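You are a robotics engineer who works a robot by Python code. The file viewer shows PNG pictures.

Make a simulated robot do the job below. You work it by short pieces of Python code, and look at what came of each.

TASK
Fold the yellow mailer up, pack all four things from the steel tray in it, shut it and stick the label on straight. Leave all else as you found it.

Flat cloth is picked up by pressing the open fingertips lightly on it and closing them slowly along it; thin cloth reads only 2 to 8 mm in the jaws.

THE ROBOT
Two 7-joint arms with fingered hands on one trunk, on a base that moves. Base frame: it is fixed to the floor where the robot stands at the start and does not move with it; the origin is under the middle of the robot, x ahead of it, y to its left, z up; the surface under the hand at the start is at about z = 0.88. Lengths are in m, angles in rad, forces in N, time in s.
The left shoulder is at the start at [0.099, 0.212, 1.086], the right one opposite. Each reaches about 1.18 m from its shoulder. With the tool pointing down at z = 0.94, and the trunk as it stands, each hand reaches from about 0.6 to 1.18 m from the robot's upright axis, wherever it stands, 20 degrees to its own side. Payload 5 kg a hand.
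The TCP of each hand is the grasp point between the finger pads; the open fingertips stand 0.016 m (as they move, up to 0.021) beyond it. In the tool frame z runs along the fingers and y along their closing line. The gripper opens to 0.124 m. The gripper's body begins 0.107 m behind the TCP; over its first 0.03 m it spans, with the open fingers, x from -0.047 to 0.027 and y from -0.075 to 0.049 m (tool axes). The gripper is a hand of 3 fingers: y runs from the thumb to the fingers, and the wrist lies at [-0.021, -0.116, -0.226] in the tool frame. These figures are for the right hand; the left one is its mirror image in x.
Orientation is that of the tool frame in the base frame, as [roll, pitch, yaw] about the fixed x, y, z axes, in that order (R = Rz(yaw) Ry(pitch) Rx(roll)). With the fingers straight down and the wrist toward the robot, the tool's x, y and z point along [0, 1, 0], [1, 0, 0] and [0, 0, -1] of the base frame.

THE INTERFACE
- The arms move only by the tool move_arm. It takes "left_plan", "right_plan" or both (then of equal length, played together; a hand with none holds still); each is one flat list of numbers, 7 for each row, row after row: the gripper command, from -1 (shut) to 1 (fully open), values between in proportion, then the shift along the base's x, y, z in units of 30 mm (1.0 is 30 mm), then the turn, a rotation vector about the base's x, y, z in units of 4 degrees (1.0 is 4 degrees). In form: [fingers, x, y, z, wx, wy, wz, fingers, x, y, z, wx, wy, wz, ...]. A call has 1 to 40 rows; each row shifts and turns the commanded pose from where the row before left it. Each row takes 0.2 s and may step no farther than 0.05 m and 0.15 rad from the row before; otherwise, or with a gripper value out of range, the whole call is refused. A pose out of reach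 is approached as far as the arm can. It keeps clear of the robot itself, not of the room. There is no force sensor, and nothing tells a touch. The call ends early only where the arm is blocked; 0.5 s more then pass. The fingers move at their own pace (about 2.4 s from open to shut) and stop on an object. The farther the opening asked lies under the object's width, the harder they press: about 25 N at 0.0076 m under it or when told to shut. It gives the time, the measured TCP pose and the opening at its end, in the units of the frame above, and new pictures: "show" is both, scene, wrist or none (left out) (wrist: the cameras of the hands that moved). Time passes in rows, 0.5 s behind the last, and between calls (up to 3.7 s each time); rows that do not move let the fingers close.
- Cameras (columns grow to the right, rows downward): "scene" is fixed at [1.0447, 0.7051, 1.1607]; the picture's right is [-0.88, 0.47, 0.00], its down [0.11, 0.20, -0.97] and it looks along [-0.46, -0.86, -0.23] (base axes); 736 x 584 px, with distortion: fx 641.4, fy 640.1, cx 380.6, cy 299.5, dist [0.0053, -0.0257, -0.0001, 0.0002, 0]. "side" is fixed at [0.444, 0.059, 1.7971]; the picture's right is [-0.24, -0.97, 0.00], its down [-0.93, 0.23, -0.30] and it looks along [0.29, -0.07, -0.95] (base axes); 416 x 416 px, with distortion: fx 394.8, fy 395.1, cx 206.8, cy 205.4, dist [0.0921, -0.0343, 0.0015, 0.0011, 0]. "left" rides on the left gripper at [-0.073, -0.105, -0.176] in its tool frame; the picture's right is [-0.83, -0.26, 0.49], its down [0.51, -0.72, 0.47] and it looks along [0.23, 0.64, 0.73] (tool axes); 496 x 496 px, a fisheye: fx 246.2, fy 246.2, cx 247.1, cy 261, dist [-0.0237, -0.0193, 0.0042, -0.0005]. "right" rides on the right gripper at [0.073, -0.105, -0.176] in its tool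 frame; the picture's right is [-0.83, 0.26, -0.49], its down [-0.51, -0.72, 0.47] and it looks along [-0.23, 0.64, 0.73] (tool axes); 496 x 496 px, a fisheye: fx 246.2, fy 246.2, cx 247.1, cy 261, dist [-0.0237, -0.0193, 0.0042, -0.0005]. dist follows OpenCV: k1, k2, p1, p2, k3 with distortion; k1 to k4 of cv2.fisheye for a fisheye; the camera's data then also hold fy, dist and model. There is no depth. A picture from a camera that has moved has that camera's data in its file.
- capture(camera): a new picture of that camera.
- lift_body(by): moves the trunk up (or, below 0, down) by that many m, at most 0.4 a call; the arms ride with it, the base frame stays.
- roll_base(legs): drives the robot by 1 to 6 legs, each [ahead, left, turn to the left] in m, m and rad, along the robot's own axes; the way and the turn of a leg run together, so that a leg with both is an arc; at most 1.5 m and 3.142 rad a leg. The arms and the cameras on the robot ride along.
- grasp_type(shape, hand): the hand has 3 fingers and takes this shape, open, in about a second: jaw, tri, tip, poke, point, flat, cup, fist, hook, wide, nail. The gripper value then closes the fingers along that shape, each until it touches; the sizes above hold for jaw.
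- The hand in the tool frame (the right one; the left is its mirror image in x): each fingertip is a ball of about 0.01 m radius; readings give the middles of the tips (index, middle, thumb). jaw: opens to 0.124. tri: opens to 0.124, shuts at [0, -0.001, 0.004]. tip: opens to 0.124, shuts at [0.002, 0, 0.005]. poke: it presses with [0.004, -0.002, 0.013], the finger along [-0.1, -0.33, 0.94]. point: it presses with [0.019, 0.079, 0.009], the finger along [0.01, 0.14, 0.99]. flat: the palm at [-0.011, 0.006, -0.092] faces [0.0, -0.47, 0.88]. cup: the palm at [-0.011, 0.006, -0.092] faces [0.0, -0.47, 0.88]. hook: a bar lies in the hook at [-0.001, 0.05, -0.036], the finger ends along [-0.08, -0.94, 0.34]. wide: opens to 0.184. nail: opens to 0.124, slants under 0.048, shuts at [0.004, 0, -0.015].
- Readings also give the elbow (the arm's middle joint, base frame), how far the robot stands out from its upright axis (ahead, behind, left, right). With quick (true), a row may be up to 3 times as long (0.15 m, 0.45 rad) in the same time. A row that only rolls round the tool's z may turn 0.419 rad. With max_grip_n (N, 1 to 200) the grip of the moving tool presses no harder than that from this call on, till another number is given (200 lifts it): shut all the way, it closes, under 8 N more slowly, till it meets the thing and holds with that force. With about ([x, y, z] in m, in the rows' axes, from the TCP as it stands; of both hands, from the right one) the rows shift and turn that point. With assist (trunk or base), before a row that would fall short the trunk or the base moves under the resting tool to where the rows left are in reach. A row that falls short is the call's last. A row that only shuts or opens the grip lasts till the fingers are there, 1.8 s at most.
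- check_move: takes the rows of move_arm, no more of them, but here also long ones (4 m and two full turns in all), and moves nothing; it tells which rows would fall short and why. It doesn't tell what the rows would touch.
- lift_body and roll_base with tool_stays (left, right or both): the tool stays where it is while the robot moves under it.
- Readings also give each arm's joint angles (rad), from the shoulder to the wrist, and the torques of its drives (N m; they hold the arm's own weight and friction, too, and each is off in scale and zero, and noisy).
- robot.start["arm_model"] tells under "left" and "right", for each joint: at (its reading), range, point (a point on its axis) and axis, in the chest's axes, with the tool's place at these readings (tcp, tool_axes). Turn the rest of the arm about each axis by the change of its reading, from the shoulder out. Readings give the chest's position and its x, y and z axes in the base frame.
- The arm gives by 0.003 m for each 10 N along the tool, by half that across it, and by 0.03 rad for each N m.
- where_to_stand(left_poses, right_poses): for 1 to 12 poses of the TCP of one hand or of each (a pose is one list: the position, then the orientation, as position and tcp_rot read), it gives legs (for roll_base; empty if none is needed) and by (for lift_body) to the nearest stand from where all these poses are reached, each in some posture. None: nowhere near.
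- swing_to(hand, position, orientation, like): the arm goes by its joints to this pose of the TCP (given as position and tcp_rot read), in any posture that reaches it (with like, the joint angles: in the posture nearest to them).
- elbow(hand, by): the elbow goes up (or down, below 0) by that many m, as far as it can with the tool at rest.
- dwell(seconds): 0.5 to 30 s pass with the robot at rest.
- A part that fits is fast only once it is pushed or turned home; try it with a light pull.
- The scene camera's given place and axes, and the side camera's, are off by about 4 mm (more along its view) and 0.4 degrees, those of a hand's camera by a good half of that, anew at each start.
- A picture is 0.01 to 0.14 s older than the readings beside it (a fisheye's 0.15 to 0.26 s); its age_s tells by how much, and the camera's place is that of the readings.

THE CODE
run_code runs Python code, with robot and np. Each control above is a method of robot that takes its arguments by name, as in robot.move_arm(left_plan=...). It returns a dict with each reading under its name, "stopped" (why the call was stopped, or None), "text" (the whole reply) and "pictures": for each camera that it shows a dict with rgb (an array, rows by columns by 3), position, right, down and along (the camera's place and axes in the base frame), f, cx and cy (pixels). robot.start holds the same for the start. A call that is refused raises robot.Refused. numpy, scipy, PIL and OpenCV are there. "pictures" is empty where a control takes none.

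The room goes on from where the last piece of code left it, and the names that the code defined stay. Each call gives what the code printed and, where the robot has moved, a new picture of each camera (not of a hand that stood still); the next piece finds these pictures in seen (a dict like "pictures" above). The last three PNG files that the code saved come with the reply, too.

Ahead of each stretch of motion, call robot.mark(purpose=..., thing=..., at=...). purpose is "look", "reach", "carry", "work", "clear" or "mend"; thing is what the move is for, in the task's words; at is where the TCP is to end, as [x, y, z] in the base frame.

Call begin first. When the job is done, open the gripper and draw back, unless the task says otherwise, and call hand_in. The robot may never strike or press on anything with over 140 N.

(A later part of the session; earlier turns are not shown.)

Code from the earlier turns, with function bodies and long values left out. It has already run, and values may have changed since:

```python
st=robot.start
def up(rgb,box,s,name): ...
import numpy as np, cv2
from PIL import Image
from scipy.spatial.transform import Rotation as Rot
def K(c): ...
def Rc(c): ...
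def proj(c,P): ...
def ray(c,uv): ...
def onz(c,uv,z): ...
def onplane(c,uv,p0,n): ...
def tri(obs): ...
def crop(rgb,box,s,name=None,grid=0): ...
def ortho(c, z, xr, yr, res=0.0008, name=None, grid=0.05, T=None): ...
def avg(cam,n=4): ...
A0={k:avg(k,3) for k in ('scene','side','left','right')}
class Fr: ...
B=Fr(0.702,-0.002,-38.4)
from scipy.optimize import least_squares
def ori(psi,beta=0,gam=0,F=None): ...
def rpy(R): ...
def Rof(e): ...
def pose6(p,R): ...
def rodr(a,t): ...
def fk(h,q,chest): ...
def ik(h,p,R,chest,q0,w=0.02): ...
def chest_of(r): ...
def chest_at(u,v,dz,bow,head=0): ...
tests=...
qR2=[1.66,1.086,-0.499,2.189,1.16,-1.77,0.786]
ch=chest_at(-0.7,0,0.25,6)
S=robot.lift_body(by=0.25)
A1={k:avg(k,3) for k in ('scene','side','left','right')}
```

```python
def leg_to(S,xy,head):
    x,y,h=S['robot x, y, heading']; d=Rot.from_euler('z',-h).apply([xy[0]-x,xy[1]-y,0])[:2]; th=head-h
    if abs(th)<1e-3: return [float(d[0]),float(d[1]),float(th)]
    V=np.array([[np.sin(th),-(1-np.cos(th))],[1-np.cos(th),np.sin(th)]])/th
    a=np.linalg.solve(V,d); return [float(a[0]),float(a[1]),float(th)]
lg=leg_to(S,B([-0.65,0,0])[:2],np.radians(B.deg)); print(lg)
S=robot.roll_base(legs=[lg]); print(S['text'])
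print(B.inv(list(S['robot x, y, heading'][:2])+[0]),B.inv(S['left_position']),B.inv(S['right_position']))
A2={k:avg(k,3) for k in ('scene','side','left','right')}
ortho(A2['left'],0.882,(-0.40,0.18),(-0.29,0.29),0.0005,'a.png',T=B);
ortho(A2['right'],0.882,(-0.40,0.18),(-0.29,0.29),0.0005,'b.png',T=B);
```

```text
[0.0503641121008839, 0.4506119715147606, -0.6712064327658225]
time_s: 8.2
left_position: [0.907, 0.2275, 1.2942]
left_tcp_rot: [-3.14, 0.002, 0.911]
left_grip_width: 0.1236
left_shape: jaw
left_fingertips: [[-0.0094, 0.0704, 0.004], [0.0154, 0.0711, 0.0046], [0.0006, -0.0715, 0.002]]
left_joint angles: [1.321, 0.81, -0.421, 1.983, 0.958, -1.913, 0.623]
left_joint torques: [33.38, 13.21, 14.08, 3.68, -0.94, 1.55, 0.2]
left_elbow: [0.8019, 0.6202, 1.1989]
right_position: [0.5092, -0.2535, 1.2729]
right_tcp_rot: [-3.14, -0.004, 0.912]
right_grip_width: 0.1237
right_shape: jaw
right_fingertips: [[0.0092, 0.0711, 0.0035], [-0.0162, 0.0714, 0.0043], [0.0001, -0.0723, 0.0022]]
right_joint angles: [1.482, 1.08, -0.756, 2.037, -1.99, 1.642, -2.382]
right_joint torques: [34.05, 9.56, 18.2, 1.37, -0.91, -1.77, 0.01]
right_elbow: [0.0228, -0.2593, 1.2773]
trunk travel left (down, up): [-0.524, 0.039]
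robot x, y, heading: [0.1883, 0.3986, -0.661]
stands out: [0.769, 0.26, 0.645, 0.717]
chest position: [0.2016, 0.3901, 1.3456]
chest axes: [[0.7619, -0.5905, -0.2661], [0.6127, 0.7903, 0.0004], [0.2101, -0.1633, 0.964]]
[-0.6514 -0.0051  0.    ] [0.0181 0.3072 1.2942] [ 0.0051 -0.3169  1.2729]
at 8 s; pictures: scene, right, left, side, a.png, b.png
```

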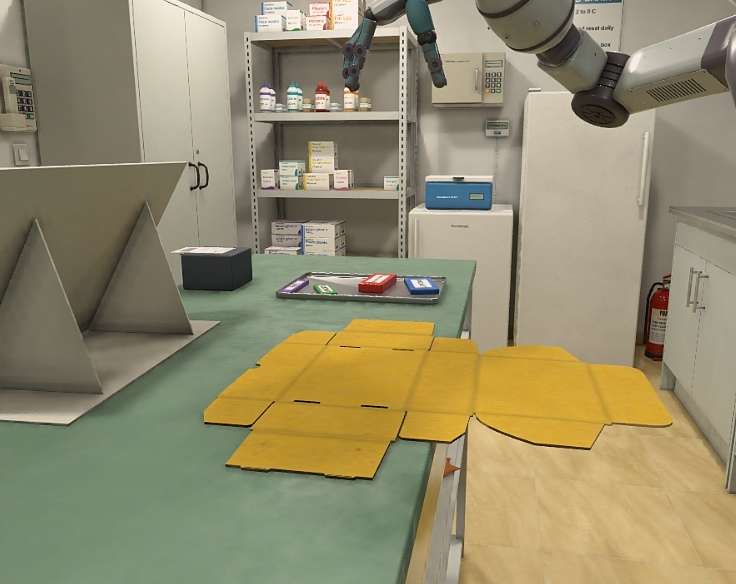

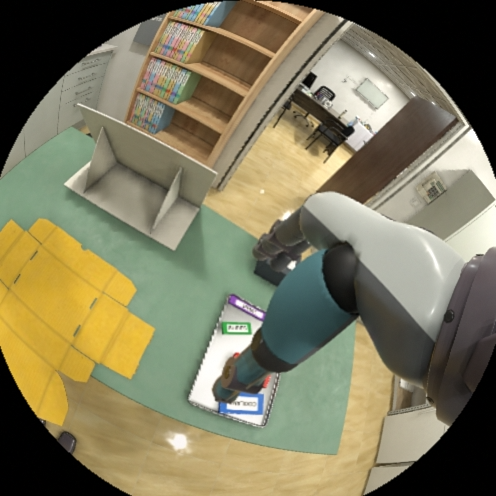

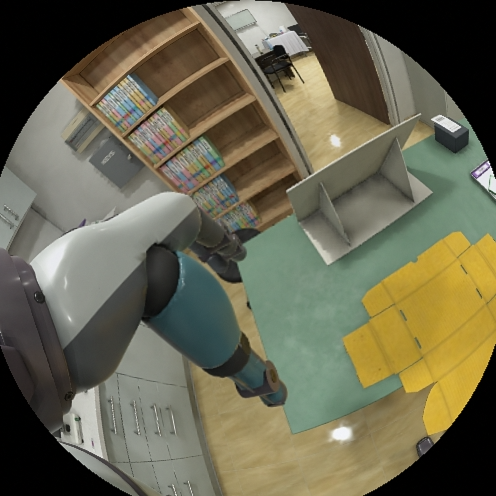

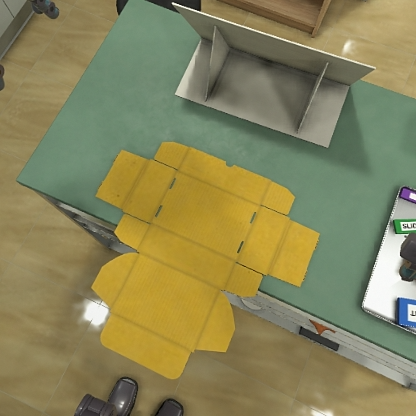

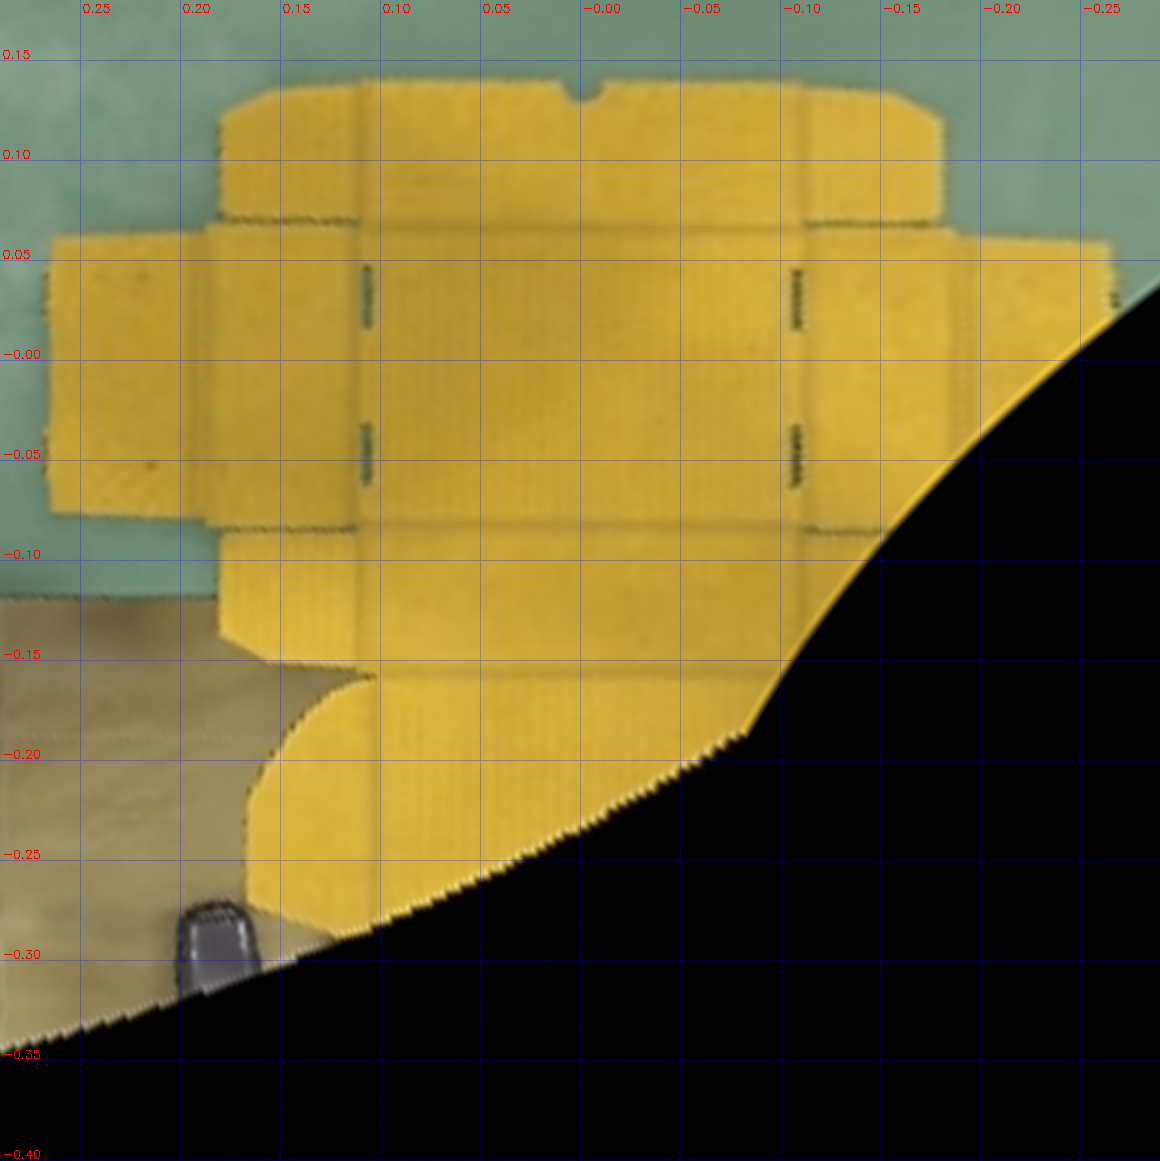

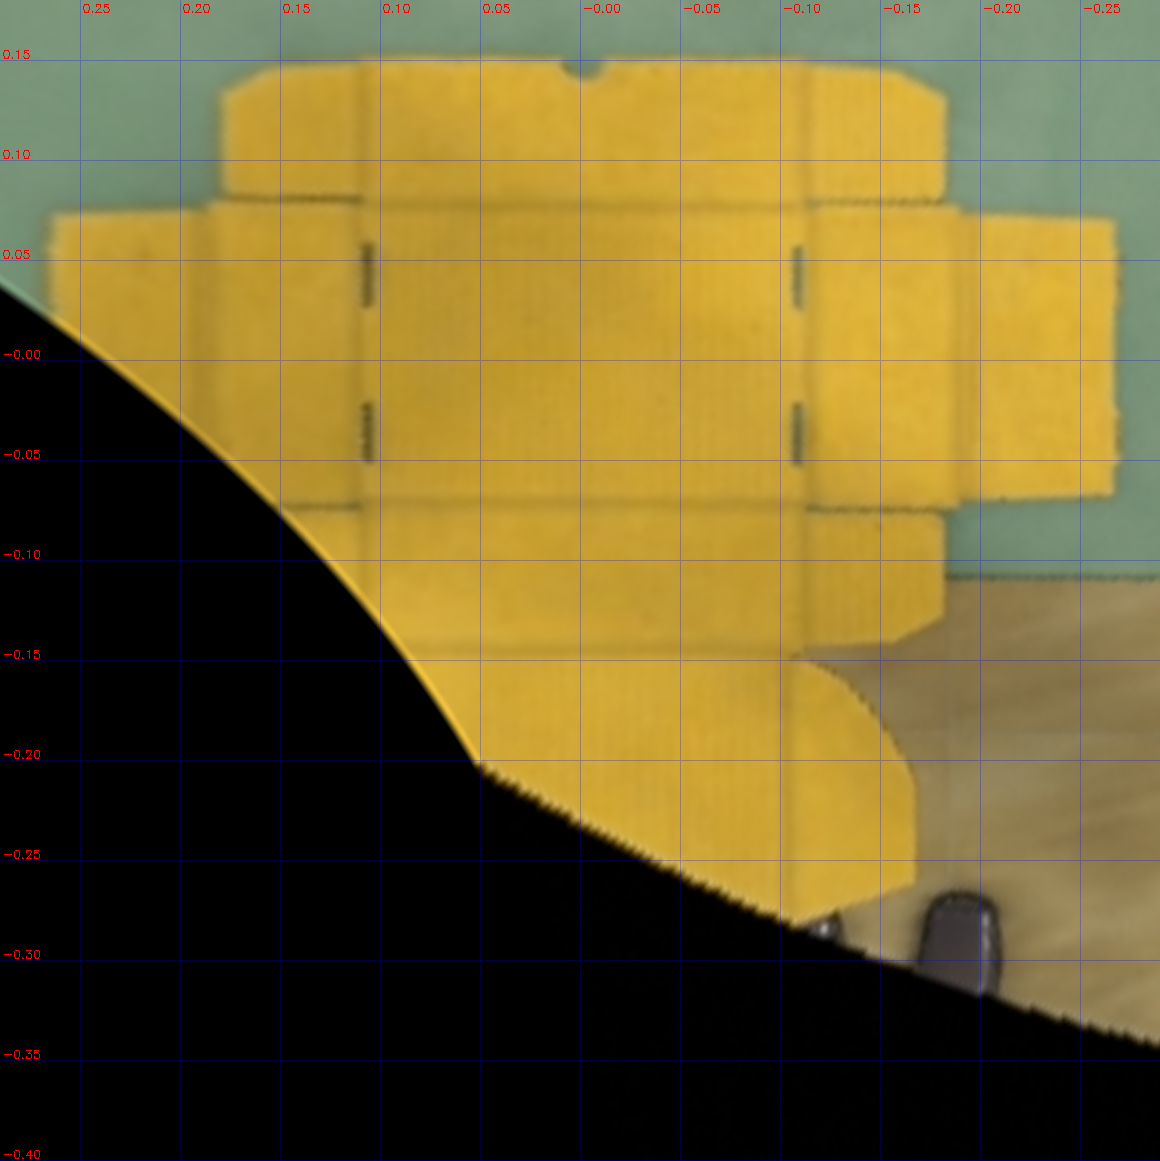

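```python
lib3=r'''
def corr_cam(c,d):
    # d: 3 shift (camera axes), 3 turn (camera axes)
    R=Rc(c); c2=dict(c); c2['position']=np.asarray(c['position'])+R.T@d[:3]
    R2=Rot.from_rotvec(d[3:]).as_matrix().T@R
    c2['right'],c2['down'],c2['along']=R2; return c2
def yel(im):
    im=im.astype(np.float32); return np.clip((im[...,0]-im[...,2])/(im.sum(-1)/3+30),0,0.8)
def match_feats(c,ref,feats,z,F,hw=0.016,sr=0.014,res=0.0005):
    out={}
    for i,(u,v) in enumerate(feats):
        t=yel(ortho(ref,z,(u-hw,u+hw),(v-hw,v+hw),res,grid=0,T=F))
        o=ortho(c,z,(u-hw-sr,u+hw+sr),(v-hw-sr,v+hw+sr),res,grid=0,T=F)
        if (o.sum(-1)<12).mean()>0.01: continue
        m=cv2.matchTemplate(yel(o),t,cv2.TM_CCOEFF_NORMED); _,mx,_,(a,b)=cv2.minMaxLoc(m)
        if mx<0.8 or a in(0,m.shape[1]-1) or b in(0,m.shape[0]-1): continue
        sp=lambda l,c0,r:0.5*(l-r)/(l-2*c0+r)
        aa=a+sp(m[b,a-1],m[b,a],m[b,a+1]); bb=b+sp(m[b-1,a],m[b,a],m[b+1,a])
        out[i]=proj(c,F([u+sr-bb*res,v+sr-aa*res,z]))
    return out
'''
open('lib3.py','w').write(lib3); exec(lib3)
feats=[(0.039,0.107),(-0.039,0.107),(0.039,-0.107),(-0.039,-0.107),(0.14,0.0),(0.13,0.178),(0.13,-0.178),(0.066,0.263),(-0.068,0.263),(0.066,-0.263),(-0.068,-0.263),(0.075,0.184),(0.075,-0.184),(-0.075,0.184),(-0.075,-0.184)]
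views=[('side',A0['side']),('scene',A0['scene'])]+[(h,A[h]) for A in(A0,A1,A2) for h in('left','right')]
obs=[match_feats(c,A0['side'],feats,0.882,B) for n,c in views]; print([len(o) for o in obs])
names=['side','scene','left','right']
def ba(views,obs):
    nf=len(feats); nv=len(views)
    def unpack(x): return {n:x[6*i:6*i+6] for i,n in enumerate(names)}, x[24], x[25:25+2*nf].reshape(-1,2), x[25+2*nf:].reshape(-1,6)
    def f(x):
        D,z,P,E=unpack(x); r=[]
        for k,((n,c),o) in enumerate(zip(views,obs)):
            c2=corr_cam(c,D[n]+E[k]); idx=list(o)
            if idx: r.append(((proj(c2,B(np.c_[P[idx],np.full(len(idx),z)]))-np.array([o[i] for i in idx]))/(0.3 if n!='scene' else 0.8)).ravel())
            r.append(E[k]/(np.r_[[0.0005]*3,[0.001]*3] if n in('left','right') else 1e-5))
        for n in names:
            s=1 if n in('side','scene') else 0.6
            r.append(D[n]/(s*np.array([0.003,0.003,0.005,0.005,0.005,0.005])))
        r.append([(z-0.882)/0.005])
        return np.concatenate(r)
    x0=np.r_[np.zeros(24),0.882,np.ravel(feats),np.zeros(6*nv)]
    s=least_squares(f,x0,loss='soft_l1',x_scale=0.003); cov=np.linalg.inv(s.jac.T@s.jac)
    return unpack(s.x),s,np.sqrt(np.diag(cov))
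(D,z0,PF,E),s,sd=ba(views,obs)
print(D); print('z',z0,sd[24],'cost',s.cost,len(s.fun)); print((PF-np.array(feats))*1000,sd[25:27]); print(E*1000)
```

```text
[15, 11, 8, 9, 12, 12, 12, 13]
{'side': array([-0.0015,  0.0017, -0.0044, -0.0017, -0.0003,  0.0057]), 'scene': array([ 0.0009, -0.0007, -0.0005, -0.0012,  0.0009,  0.0002]), 'left': array([-0.0023, -0.0004,  0.0036, -0.002 ,  0.0005, -0.0021]), 'right': array([-0.0029,  0.0006, -0.0021, -0.0051, -0.0025, -0.0052])}
z 0.8801702366971732 0.0020980633687586636 cost 44.98439053406847 257
[[-2.318   0.8103]
 [-3.3397  1.3207]
 [-3.9162 -0.0247]
 [-4.923   0.4699]
 [-2.4467 -0.2488]
 [-1.7796  0.9012]
 [-3.8181 -1.2353]
 [-1.6731  1.6557]
 [-2.3754  2.3052]
 [-4.4951 -1.2396]
 [-5.524  -0.6757]
 [-1.9588  1.212 ]
 [-4.0558 -0.9574]
 [-2.713   1.829 ]
 [-5.1213 -0.0064]] [0.0013 0.0014]
[[-0.      0.     -0.     -0.     -0.      0.    ]
 [ 0.     -0.     -0.     -0.      0.      0.    ]
 [-0.5108 -0.0947  0.1176 -0.0056 -0.7499 -0.4507]
 [-0.3679 -0.151  -0.1785  0.233  -0.6565 -0.0695]
 [ 1.6075  1.1697 -0.0052 -2.8188  1.8922  1.7151]
 [ 0.2308  1.2586  0.815  -1.4465  3.1509 -4.9788]
 [-0.259  -0.6503 -0.0455  1.1817 -0.2409 -0.8365]
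 [-0.0317 -0.3288 -0.3873  0.324  -0.7872  1.1715]]
at 8 s; pictures: none, as the robot has not moved
```

```python
CD=D
def cc(n,c): return corr_cam(c,CD[n])
def snap(cams=('scene','side','left','right'),n=2): return {k:cc(k,avg(k,n)) for k in cams}
p=B([-0.004,0.0012,0]); B=Fr(p[0],p[1],-38.6); print(B.o,B.deg)
ims=[ortho(cc(n,c),0.880,(-0.38,0.17),(-0.28,0.28),0.0004,T=B,grid=0.05) for n,c in(('side',A2['side']),('left',A2['left']),('right',A2['right']))]
w=[(i.sum(-1,keepdims=True)>90).astype(float)+1e-3 for i in ims]
Image.fromarray((sum(i*k for i,k in zip(ims,w))/sum(w)).astype(np.uint8)).save('a.png')
# left hand links from the start picture of the scene camera
c=cc('scene',A0['scene']); pL=np.array(st['left_position']); RL=Rof(st['left_tcp_rot'])
def tool_pt(uv,x): return RL.T@(onplane(c,uv,pL+RL[:,0]*x,RL[:,0])-pL)
for nm,uv,x in[('mid MCP',(525,174),0.015),('mid PIP',(494,243),0.027),('mid DIP',(490,291.5),0.026),('mid tip',(489,311),0.0154),('mid nail',(488,326),0.0154),('th IP',(611.5,261),0.011),('th tip',(609,287),0.0),('th MP',(593,216),0.0),('th nail',(622,292),0.0),('idx tip',(471,307),-0.0094)]:
    print(nm,tool_pt(uv,x))
print([proj(c,pL+RL@np.array(t)) for t in st['left_fingertips']])
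```

```text
[0.6996 0.0014 0.    ] -38.6
mid MCP [ 0.015   0.0407 -0.0994]
mid PIP [ 0.027   0.0768 -0.0506]
mid DIP [ 0.026   0.0778 -0.0141]
mid tip [0.0154 0.0698 0.0043]
mid nail [0.0154 0.0701 0.0164]
th IP [ 0.011  -0.0636 -0.0235]
th tip [ 0.     -0.0755  0.0028]
th MP [-0.     -0.0491 -0.0621]
th nail [-0.     -0.0927  0.0092]
idx tip [-0.0094  0.0688  0.0067]
[array([469.4567, 303.9832]), array([487.5931, 311.5199]), array([606.3676, 286.6935])]
at 8 s; pictures: a.png
```

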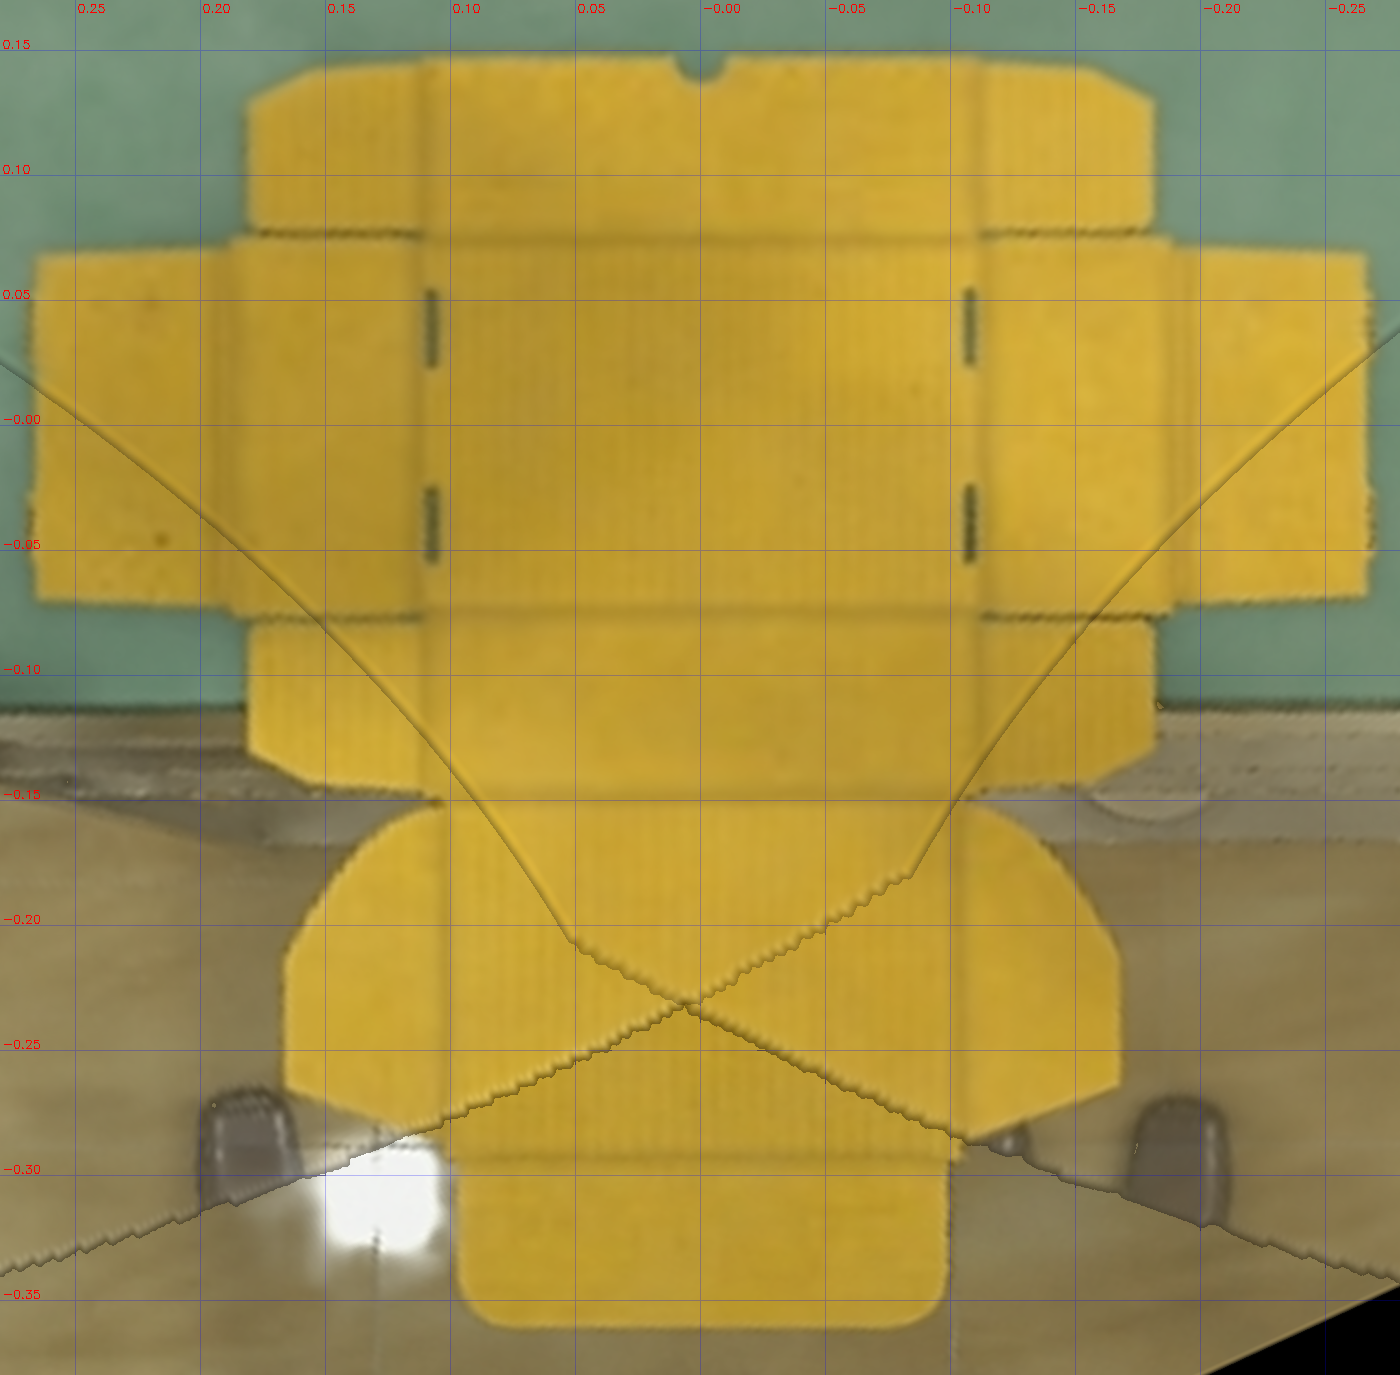

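```python
lib4=r'''
from scipy.spatial.transform import Slerp
from scipy.interpolate import PchipInterpolator
def G(w): return float(np.clip(2*w/0.124-1,-1,1))
def meas(h,r=None):
    r=r or S; return np.array(r[h+'_position']),Rof(r[h+'_tcp_rot'])
def sync(h,g=None):
    p,R=meas(h); CMD[h]=[p,R,CMD[h][2] if g is None else g]
def tips(h,r=None,F=None):
    r=r or S; p,R=meas(h,r); return (F or B).inv(np.array(r[h+'_fingertips'])@R.T+p)
def path(h,wps,start=None,smooth=True):
    """wps: list of (pos(base) or None, R or None, g or None, nrows). Smooth path through them."""
    p,R,g=start or CMD[h]; ts=[0];P=[p];Rs=[R];Gs=[g]
    for w in wps:
        ts.append(ts[-1]+w[3]); P.append(P[-1] if w[0] is None else np.asarray(w[0],float)); Rs.append(Rs[-1] if w[1] is None else w[1]); Gs.append(Gs[-1] if w[2] is None else w[2])
    t=np.arange(1,ts[-1]+1)
    if smooth:
        T=np.r_[-1,ts,ts[-1]+1]; pad=lambda a:np.concatenate([a[:1],a,a[-1:]])
        PP=B(PchipInterpolator(T,pad(B.inv(np.array(P))))(t))
        ang=np.r_[0,np.cumsum([Rot.from_matrix(b@a.T).magnitude()+1e-6 for a,b in zip(Rs,Rs[1:])])]
        a=0.5*PchipInterpolator(T,pad(ang))(t)+0.5*np.interp(t,ts,ang)
        RR=Slerp(ang,Rot.from_matrix(Rs))(np.clip(a,0,ang[-1])).as_matrix()
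    else:
        PP=np.stack([np.interp(t,ts,np.array(P)[:,i]) for i in range(3)],1); RR=Slerp(ts,Rot.from_matrix(Rs))(t).as_matrix()
    GG=np.interp(t,ts,Gs)
    return [(PP[i],RR[i],float(GG[i])) for i in range(len(t))]
def rows(start,seq):
    p,R,g=start; out=[]
    for q,Q,gg in seq:
        d=q-p; w=Rot.from_matrix(Q@R.T).as_rotvec()
        assert np.linalg.norm(d)<0.0499 and np.linalg.norm(w)<0.1499,('step too long',len(out)//7,np.linalg.norm(d),np.linalg.norm(w))
        out+=[float(np.clip(gg,-1,1))]+[float(x) for x in d/0.03]+[float(x) for x in np.degrees(w)/4]; p,R=q,Q
    return out
def rep(hs=('left','right')):
    for h in hs:
        p,R=meas(h); print(h,'tcp',B.inv(p),'err mm',((B.inv(p)-B.inv(CMD[h][0]))*1000).round(1),'rot',np.degrees(B.R.T@Rot.from_matrix(R@CMD[h][1].T).as_rotvec()).round(1),'w',S[h+'_grip_width'],S[h+'_shape'])
        print('   tips',tips(h).round(4).tolist(),'tool',S[h+'_fingertips']); print('   q',S[h+'_joint angles'],'tq',S[h+'_joint torques'])
def chk(left=None,right=None):
    seqs={h:s for h,s in(('left',left),('right',right)) if s}; n=max(len(s) for s in seqs.values())
    seqs={h:s+[s[-1]]*(n-len(s)) for h,s in seqs.items()}
    if n>40:
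        idx=sorted(set(np.linspace(0,n-1,40).round().astype(int))); seqs={h:[s[i] for i in idx] for h,s in seqs.items()}
    kw={}
    for h,s in seqs.items():
        p,R,g=CMD[h]; o=[]
        for q,Q,gg in s:
            o+=[float(np.clip(gg,-1,1))]+[float(x) for x in (q-p)/0.03]+[float(x) for x in np.degrees(Rot.from_matrix(Q@R.T).as_rotvec())/4]; p,R=q,Q
        kw[h+'_plan']=o
    r=robot.check_move(**kw); print('check:',r['text']); return r
def go(left=None,right=None,quiet=False,**kw):
    global S
    seqs={h:s for h,s in(('left',left),('right',right)) if s}; n=max(len(s) for s in seqs.values())
    seqs={h:s+[s[-1]]*(n-len(s)) for h,s in seqs.items()}
    for h,s in seqs.items(): rows(CMD[h],s)
    for i in range(0,n,40):
        S=robot.move_arm(**{h+'_plan':rows(CMD[h],s[i:i+40]) for h,s in seqs.items()},**kw)
        for h,s in seqs.items(): CMD[h]=list(s[i:i+40][-1])
        if S['stopped']:
            print('STOPPED',S['stopped']); print(S['text']); rep(); raise RuntimeError('stopped')
    if not quiet: print('t',S['time_s']); rep(tuple(seqs))
    return S
def mark(purpose,thing,at): robot.mark(purpose=purpose,thing=thing,at=[float(t) for t in at])
def shape(h,s):
    global S
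    S=robot.grasp_type(shape=s,hand=h); CMD[h][2]=1.0
'''
open('lib4.py','w').write(lib4); exec(lib4)
CMD={h:[*meas(h),1.0] for h in('left','right')}
ch=chest_of(S)
for tgt,o in(([0.02,-0.12,1.10],(20,0)),([0.08,-0.06,1.02],(10,0)),([-0.05,-0.15,1.08],(20,20))):
    q1,e,a,m,pts=ik('right',B(tgt),ori(*o),ch,[1.1,0.6,-1.1,1.7,0.7,-1.4,0.9]); q0=np.array(S['right_joint angles']); print(q1,e,a)
    for s_ in np.linspace(0,1,9):
        p,R,pts=fk('right',q0+(q1-q0)*s_,ch); print('  ',B.inv(p),B.inv(pts[5]))
```

```text
[ 1.2889  0.8031 -0.9257  2.0779  0.9006 -1.4578  0.7148] 5.670961848877332e-06 0.0007192278144297487
   [ 0.0121 -0.3182  1.2725] [-0.103  -0.342   1.4982]
   [-0.0077 -0.1585  1.3018] [-0.0943 -0.3224  1.4761]
   [-0.0364 -0.0604  1.3948] [-0.0873 -0.3025  1.454 ]
   [-0.0217 -0.0439  1.4968] [-0.0821 -0.2824  1.4319]
   [ 0.0466 -0.0817  1.5386] [-0.0786 -0.262   1.41  ]
   [ 0.1282 -0.126   1.4851] [-0.0768 -0.2415  1.3883]
   [ 0.1656 -0.1442  1.3565] [-0.0768 -0.2209  1.3669]
   [ 0.1264 -0.1351  1.2096] [-0.0783 -0.2002  1.346 ]
   [ 0.02 -0.12  1.1 ] [-0.0815 -0.1795  1.3256]
[ 1.2584  0.6182 -1.0307  1.8888  0.663  -1.4527  0.8752] 2.292360014432543e-06 0.0002533134417943452
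   [ 0.0121 -0.3182  1.2725] [-0.103  -0.342   1.4982]
   [ 0.0063 -0.1548  1.2928] [-0.0819 -0.317   1.4678]
   [-0.0072 -0.0502  1.3745] [-0.0641 -0.2903  1.4365]
   [ 0.0206 -0.0245  1.4631] [-0.0496 -0.2619  1.4045]
   [ 0.0962 -0.0519  1.4911] [-0.0386 -0.232   1.3722]
   [ 0.1794 -0.087   1.4265] [-0.0311 -0.2008  1.3399]
   [ 0.2168 -0.0985  1.2908] [-0.0272 -0.1684  1.3078]
   [ 0.1805 -0.0835  1.1382] [-0.0269 -0.1351  1.2762]
   [ 0.08 -0.06  1.02] [-0.0303 -0.101   1.2456]
[ 1.0266  1.0731 -0.8999  2.3995  0.5086 -1.1163  0.9377] 6.606166257988716e-05 0.007311588227035414
   [ 0.0121 -0.3182  1.2725] [-0.103  -0.342   1.4982]
   [-0.0178 -0.1776  1.2754] [-0.1073 -0.3253  1.4623]
   [-0.0588 -0.081   1.3302] [-0.1147 -0.3095  1.4273]
   [-0.0696 -0.0464  1.4022] [-0.1252 -0.2945  1.3935]
   [-0.0373 -0.0611  1.4408] [-0.1387 -0.2804  1.3612]
   [ 0.0144 -0.096   1.4129] [-0.1548 -0.2672  1.3306]
   [ 0.045  -0.1261  1.3211] [-0.1735 -0.255   1.3021]
   [ 0.0251 -0.1421  1.1972] [-0.1944 -0.2438  1.276 ]
   [-0.0499 -0.15    1.08  ] [-0.2174 -0.2335  1.2524]
at 8 s; pictures: none, as the robot has not moved
```

```python
tgt=B([0.04,-0.10,1.10]); Rt=ori(10,0)
q1,e,a,m,pts=ik('right',tgt,Rt,ch,[1.1,0.6,-1.1,1.7,0.7,-1.4,0.9])
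mark('reach','yellow mailer front wall',tgt)
try:
    S=robot.swing_to(hand='right',position=[float(t) for t in tgt],orientation=[float(t) for t in rpy(Rt)],like=[float(t) for t in q1])
    CMD['right']=[tgt,Rt,1.0]; print(S['stopped']); rep()
except robot.Refused as ex: print('refused',ex)
```

```text
None
left tcp [0.0204 0.3068 1.2941] err mm [-0.6  0.8 -0.1] rot [-0.   0.1 -0. ] w 0.1236 jaw
   tips [[0.0909, 0.2984, 1.2899], [0.0913, 0.3232, 1.2892], [-0.0511, 0.3065, 1.2924]] tool [[-0.0094, 0.0704, 0.004], [0.0154, 0.0711, 0.0046], [0.0006, -0.0715, 0.002]]
   q [1.321, 0.812, -0.421, 1.983, 0.958, -1.913, 0.623] tq [33.79, 12.87, 13.37, 3.18, -0.97, 1.51, 0.26]
right tcp [ 0.0402 -0.1     1.1004] err mm [0.2 0.  0.4] rot [ 0.1 -0.   0.1] w 0.1238 jaw
   tips [[0.1086, -0.0784, 1.097], [0.1134, -0.1034, 1.0961], [-0.031, -0.1125, 1.0982]] tool [[0.0092, 0.0711, 0.0035], [-0.0162, 0.0714, 0.0043], [0.0001, -0.0723, 0.0022]]
   q [1.288, 0.703, -0.92, 2.035, 0.777, -1.58, 0.864] tq [40.18, 7.28, 17.84, 6.01, -1.0, 0.33, -0.11]
at 15 s; pictures: scene, right, side
```

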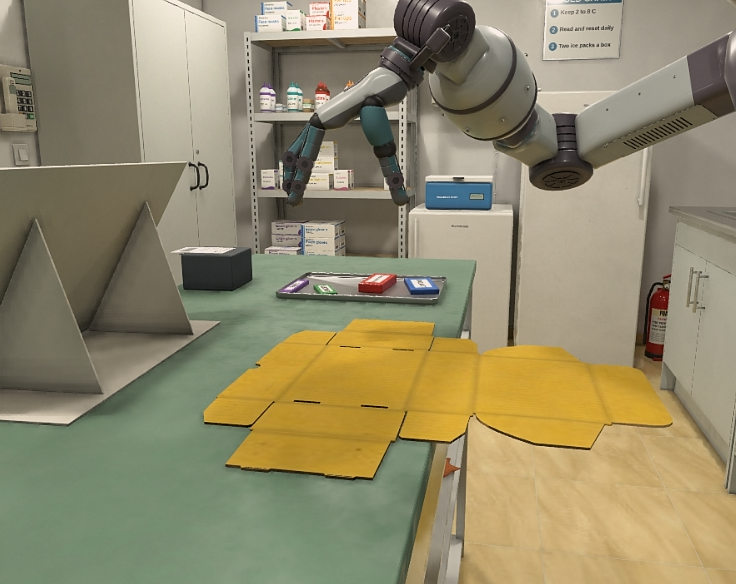

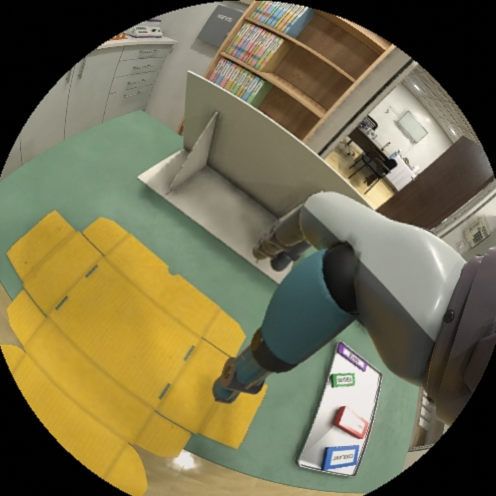

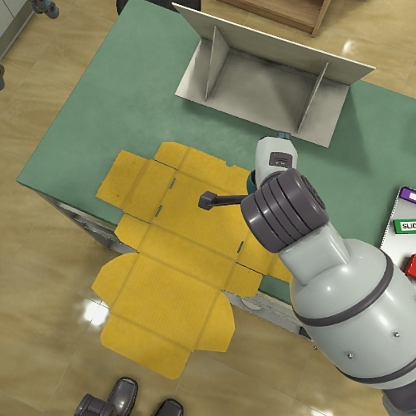

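```python
ZT=0.878; ZB=0.8805
A3=snap(('side','right','left'))
mark('reach','yellow mailer front wall',B([0.13,-0.055,0.915]))
shape('right','nail')
sR=path('right',[(B([0.125,-0.055,0.93]),ori(0,-12),G(0.044),13)])
sL=path('left',[(B([-0.01,0.14,1.06]),ori(-55),G(0.06),8),(B([-0.025,0.06,0.915]),ori(-85),G(0.04),7)])
chk(sL,sR)
go(sL,sR)
A4=snap()
crop(A4['scene']['rgb'],(240,220,460,420),6,'a.png',grid=20);
crop(A4['left']['rgb'],(200,150,496,446),4,'b.png',grid=20);
```

```text
check: every row is in reach
left fingertips at the last pose, as now bent (base frame): [[0.671, 0.01, 0.911], [0.692, -0.004, 0.91], [0.758, 0.124, 0.913]]
right fingertips at the last pose, as now bent (base frame): [[0.814, -0.16, 0.912], [0.761, -0.134, 0.985], [0.708, -0.075, 0.943]]
t 19.5
left tcp [-0.0244  0.0607  0.9152] err mm [0.6 0.7 0.2] rot [ 0.   0.1 -0.2] w 0.0406 jaw
   tips [[-0.0311, 0.0305, 0.9103], [-0.0058, 0.0312, 0.9105], [-0.0268, 0.0909, 0.9121]] tool [[-0.0092, 0.0295, 0.0049], [0.0161, 0.031, 0.0047], [0.0002, -0.0303, 0.0031]]
   q [0.983, 0.623, -0.817, 1.78, 1.342, -1.321, -0.689] tq [33.6, 11.55, 15.78, 11.28, 0.84, 1.22, 0.18]
right tcp [ 0.1253 -0.0548  0.9302] err mm [0.3 0.2 0.2] rot [-0.3  0.  -0.1] w 0.0434 nail
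   tips [[0.1592, -0.0515, 0.9382], [0.133, -0.0673, 0.9867], [0.0967, -0.052, 0.952]] tool [[0.0033, 0.0315, -0.0149], [-0.0128, -0.0042, -0.0568], [0.0027, -0.0325, -0.0154]]
   q [1.234, 0.464, -1.028, 1.566, 0.679, -1.504, 0.885] tq [45.0, 5.04, 19.0, 9.91, -0.78, 0.02, -0.05]
at 20 s; pictures: scene, right, left, side, a.png, b.png
```

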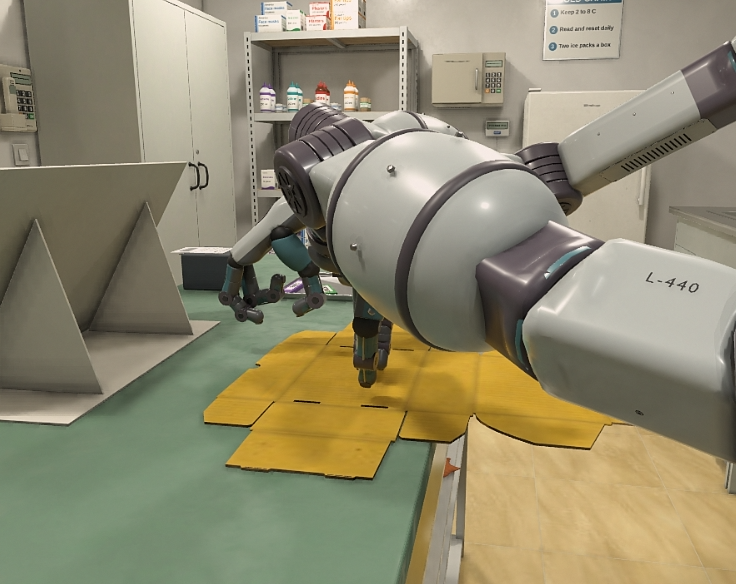

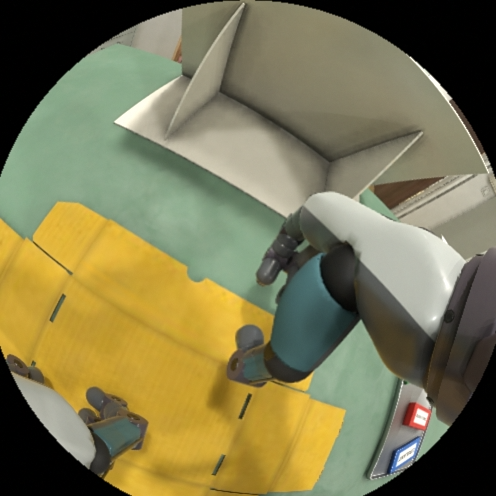

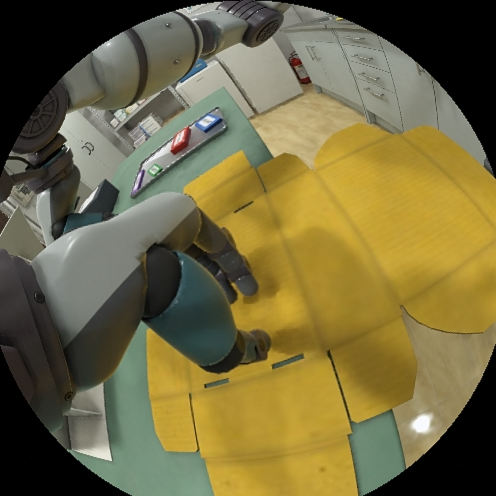

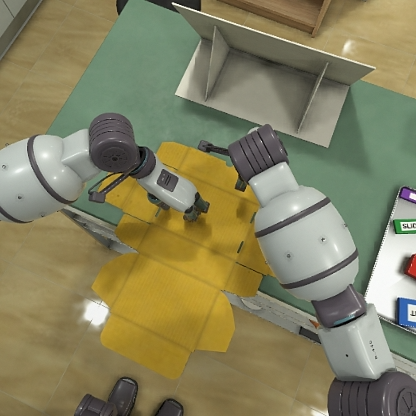

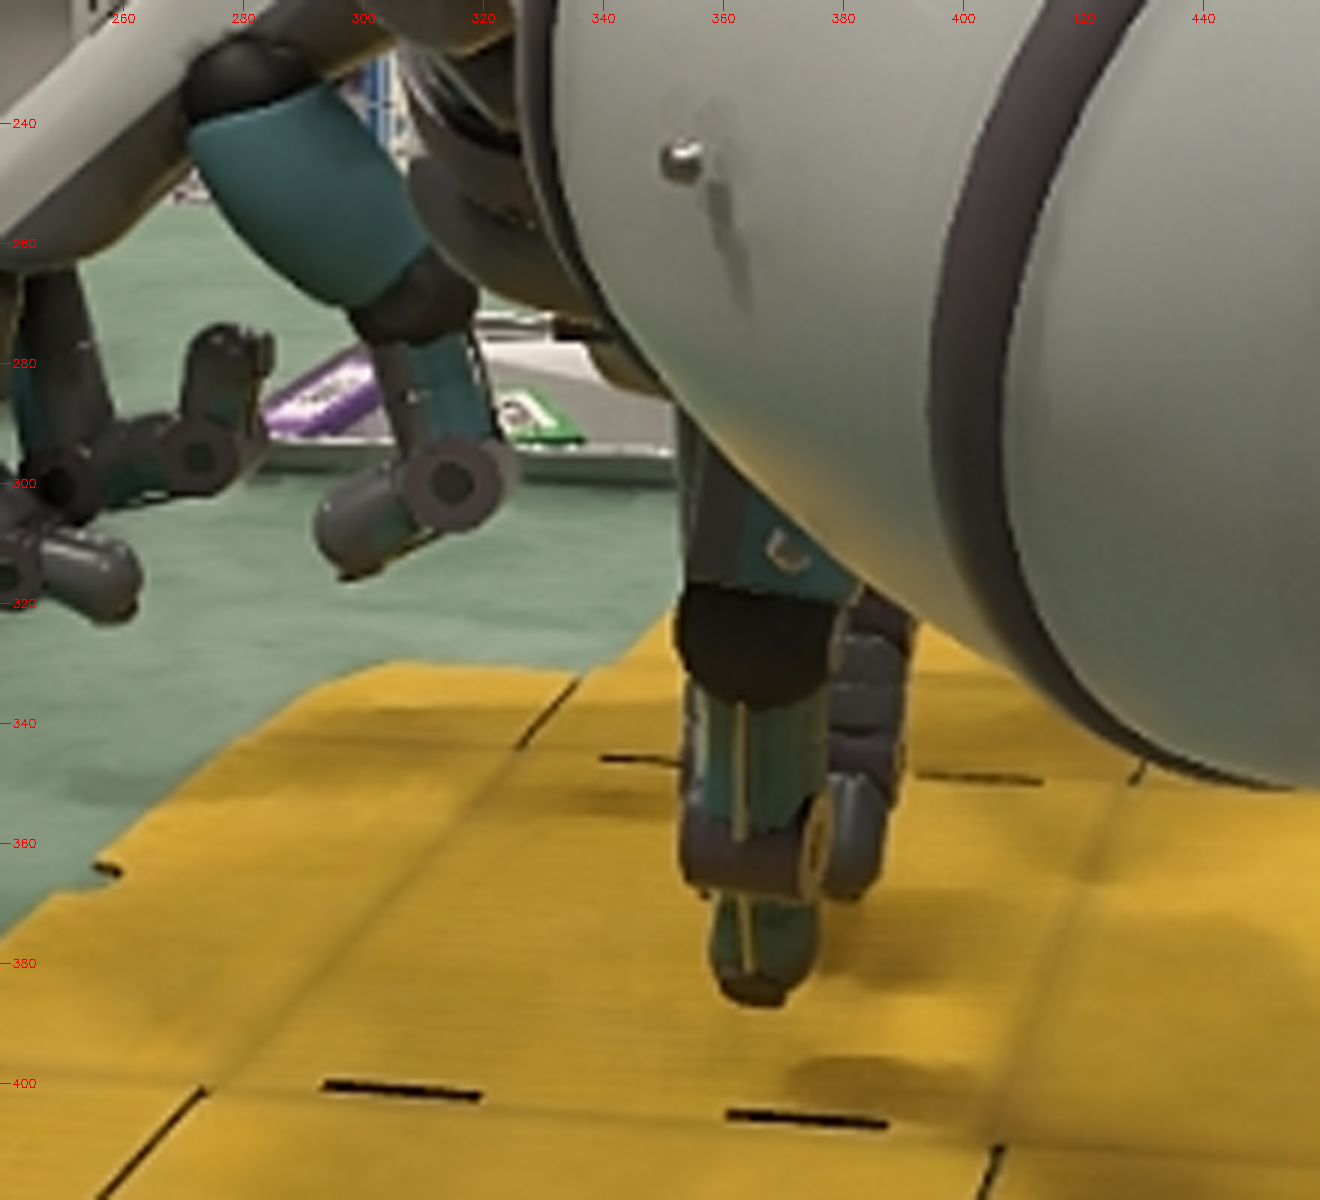

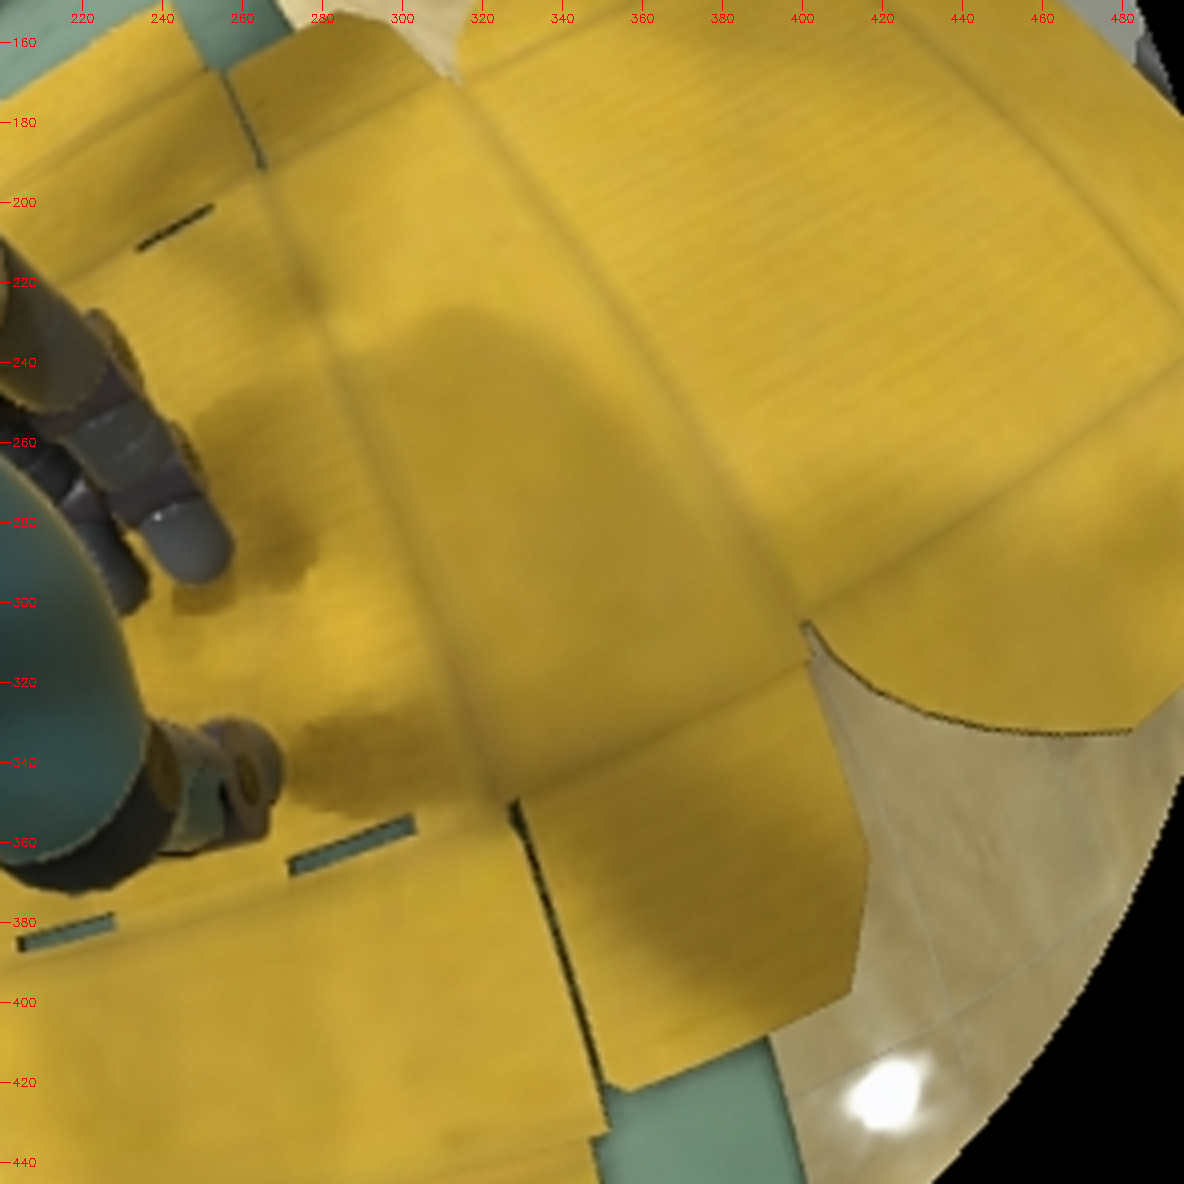

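```python
c=cc('scene',avg('scene',8))
def side_view(c,h,x,yr,zr,res=0.0002,name='a.png',r=None):
    p,R=meas(h,r); ys=np.arange(yr[1],yr[0],-res); zs=np.arange(zr[0],zr[1],res)
    Z,Y=np.meshgrid(zs,ys,indexing='ij'); P=np.stack([np.full_like(Y,x),Y,Z],-1)@R.T+p
    uv=proj(c,P).astype(np.float32); im=cv2.remap(c['rgb'],uv[...,0],uv[...,1],cv2.INTER_CUBIC)
    im=(255*(im/255.)**0.6).astype(np.uint8); ov=im.copy()
    for z in np.arange(np.ceil(zr[0]*100)/100,zr[1],0.01):
        k=int(round((z-zr[0])/res)); cv2.line(ov,(0,k),(im.shape[1],k),(0,0,255),1); [cv2.putText(o,'%.2f'%z,(2,k-2),0,0.4,(255,0,0),1) for o in(im,ov)]
    for y in np.arange(np.ceil(yr[0]*100)/100,yr[1],0.01):
        k=int(round((yr[1]-y)/res)); cv2.line(ov,(k,0),(k,im.shape[0]),(0,0,255),1); [cv2.putText(o,'%.2f'%y,(k+2,12),0,0.4,(255,0,0),1) for o in(im,ov)]
    im=cv2.addWeighted(im,0.8,ov,0.2,0)
    for t in (r or S)[h+'_fingertips']:
        cv2.circle(im,(int((yr[1]-t[1])/res),int((t[2]-zr[0])/res)),int(0.01/res),(255,0,0),1)
    Image.fromarray(im).save(name)
side_view(c,'right',0.003,(-0.11,0.11),(-0.2,0.03))
```

```text
at 20 s; pictures: a.png
```

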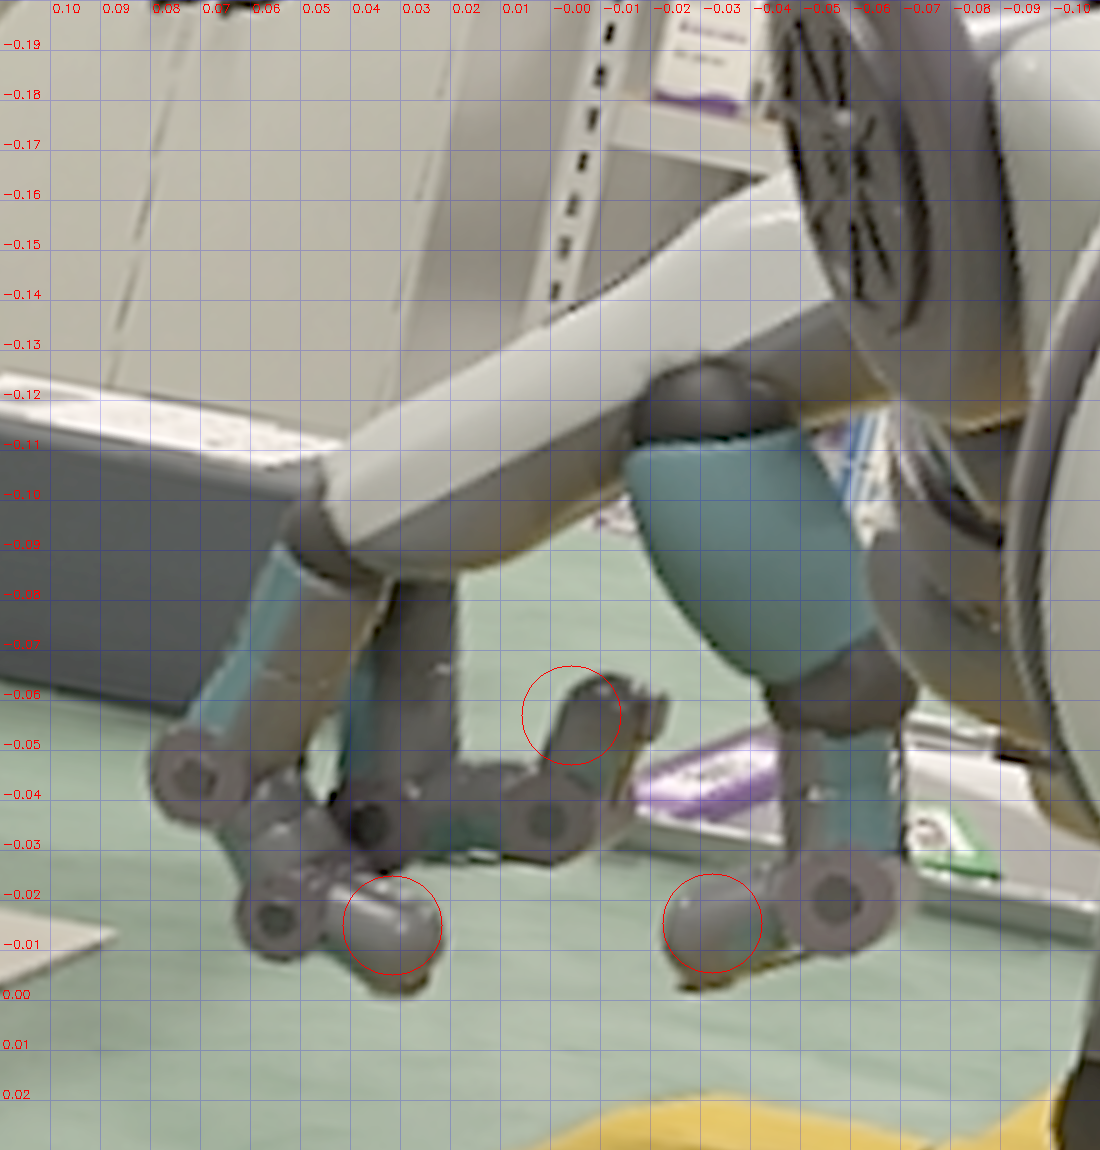

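```python
NAIL=np.array([0.003,0.026,-0.002])
def at(pt_local,R,off,F=None): return (F or B)(pt_local)-R@np.asarray(off)
Rn=ori(0,-5)
mark('reach','yellow mailer front wall',at([0.157,-0.05,0.877],Rn,NAIL))
sL=path('left',[(B([-0.025,0.06,0.900]),ori(-85,-1.5),None,2),(B([-0.025,0.06,0.8925]),None,None,3)])
sR=path('right',[(at([0.158,-0.05,0.885],Rn,NAIL),Rn,None,3),(at([0.158,-0.05,0.877],Rn,NAIL),Rn,None,3)])
go(sL,sR)
p,R=meas('right'); print('nail',B.inv(p+R@NAIL))
A=snap(('scene','right'),3)
crop(A['scene']['rgb'],(190,290,410,420),6,'a.png',grid=20);
```

```text
t 21.4
left tcp [-0.0247  0.0588  0.8986] err mm [ 0.3 -1.2  6.1] rot [-0.8 -0.1 -0. ] w 0.0413 jaw
   tips [[-0.0305, 0.0306, 0.894], [-0.006, 0.0294, 0.8935], [-0.0274, 0.0898, 0.8967]] tool [[-0.0082, 0.0277, 0.0043], [0.0161, 0.031, 0.0047], [0.0, -0.0311, 0.0023]]
   q [0.972, 0.614, -0.831, 1.763, 1.321, -1.309, -0.7] tq [27.49, 12.89, 10.12, 5.86, -0.65, -0.1, -0.06]
right tcp [ 0.1325 -0.0529  0.8774] err mm [0.6 0.1 0.1] rot [-0.  -0.3 -0.1] w 0.0438 nail
   tips [[0.1654, -0.0486, 0.8894], [0.133, -0.0657, 0.9344], [0.1014, -0.0501, 0.8954]] tool [[0.0044, 0.0317, -0.0147], [-0.0128, -0.0042, -0.0568], [0.0027, -0.0325, -0.0154]]
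   q [1.161, 0.482, -1.072, 1.578, 0.525, -1.353, 0.944] tq [43.01, 4.58, 17.42, 11.05, -0.86, -0.02, -0.14]
nail [ 0.1586 -0.0499  0.8772]
at 21 s; pictures: scene, right, left, side, a.png
```

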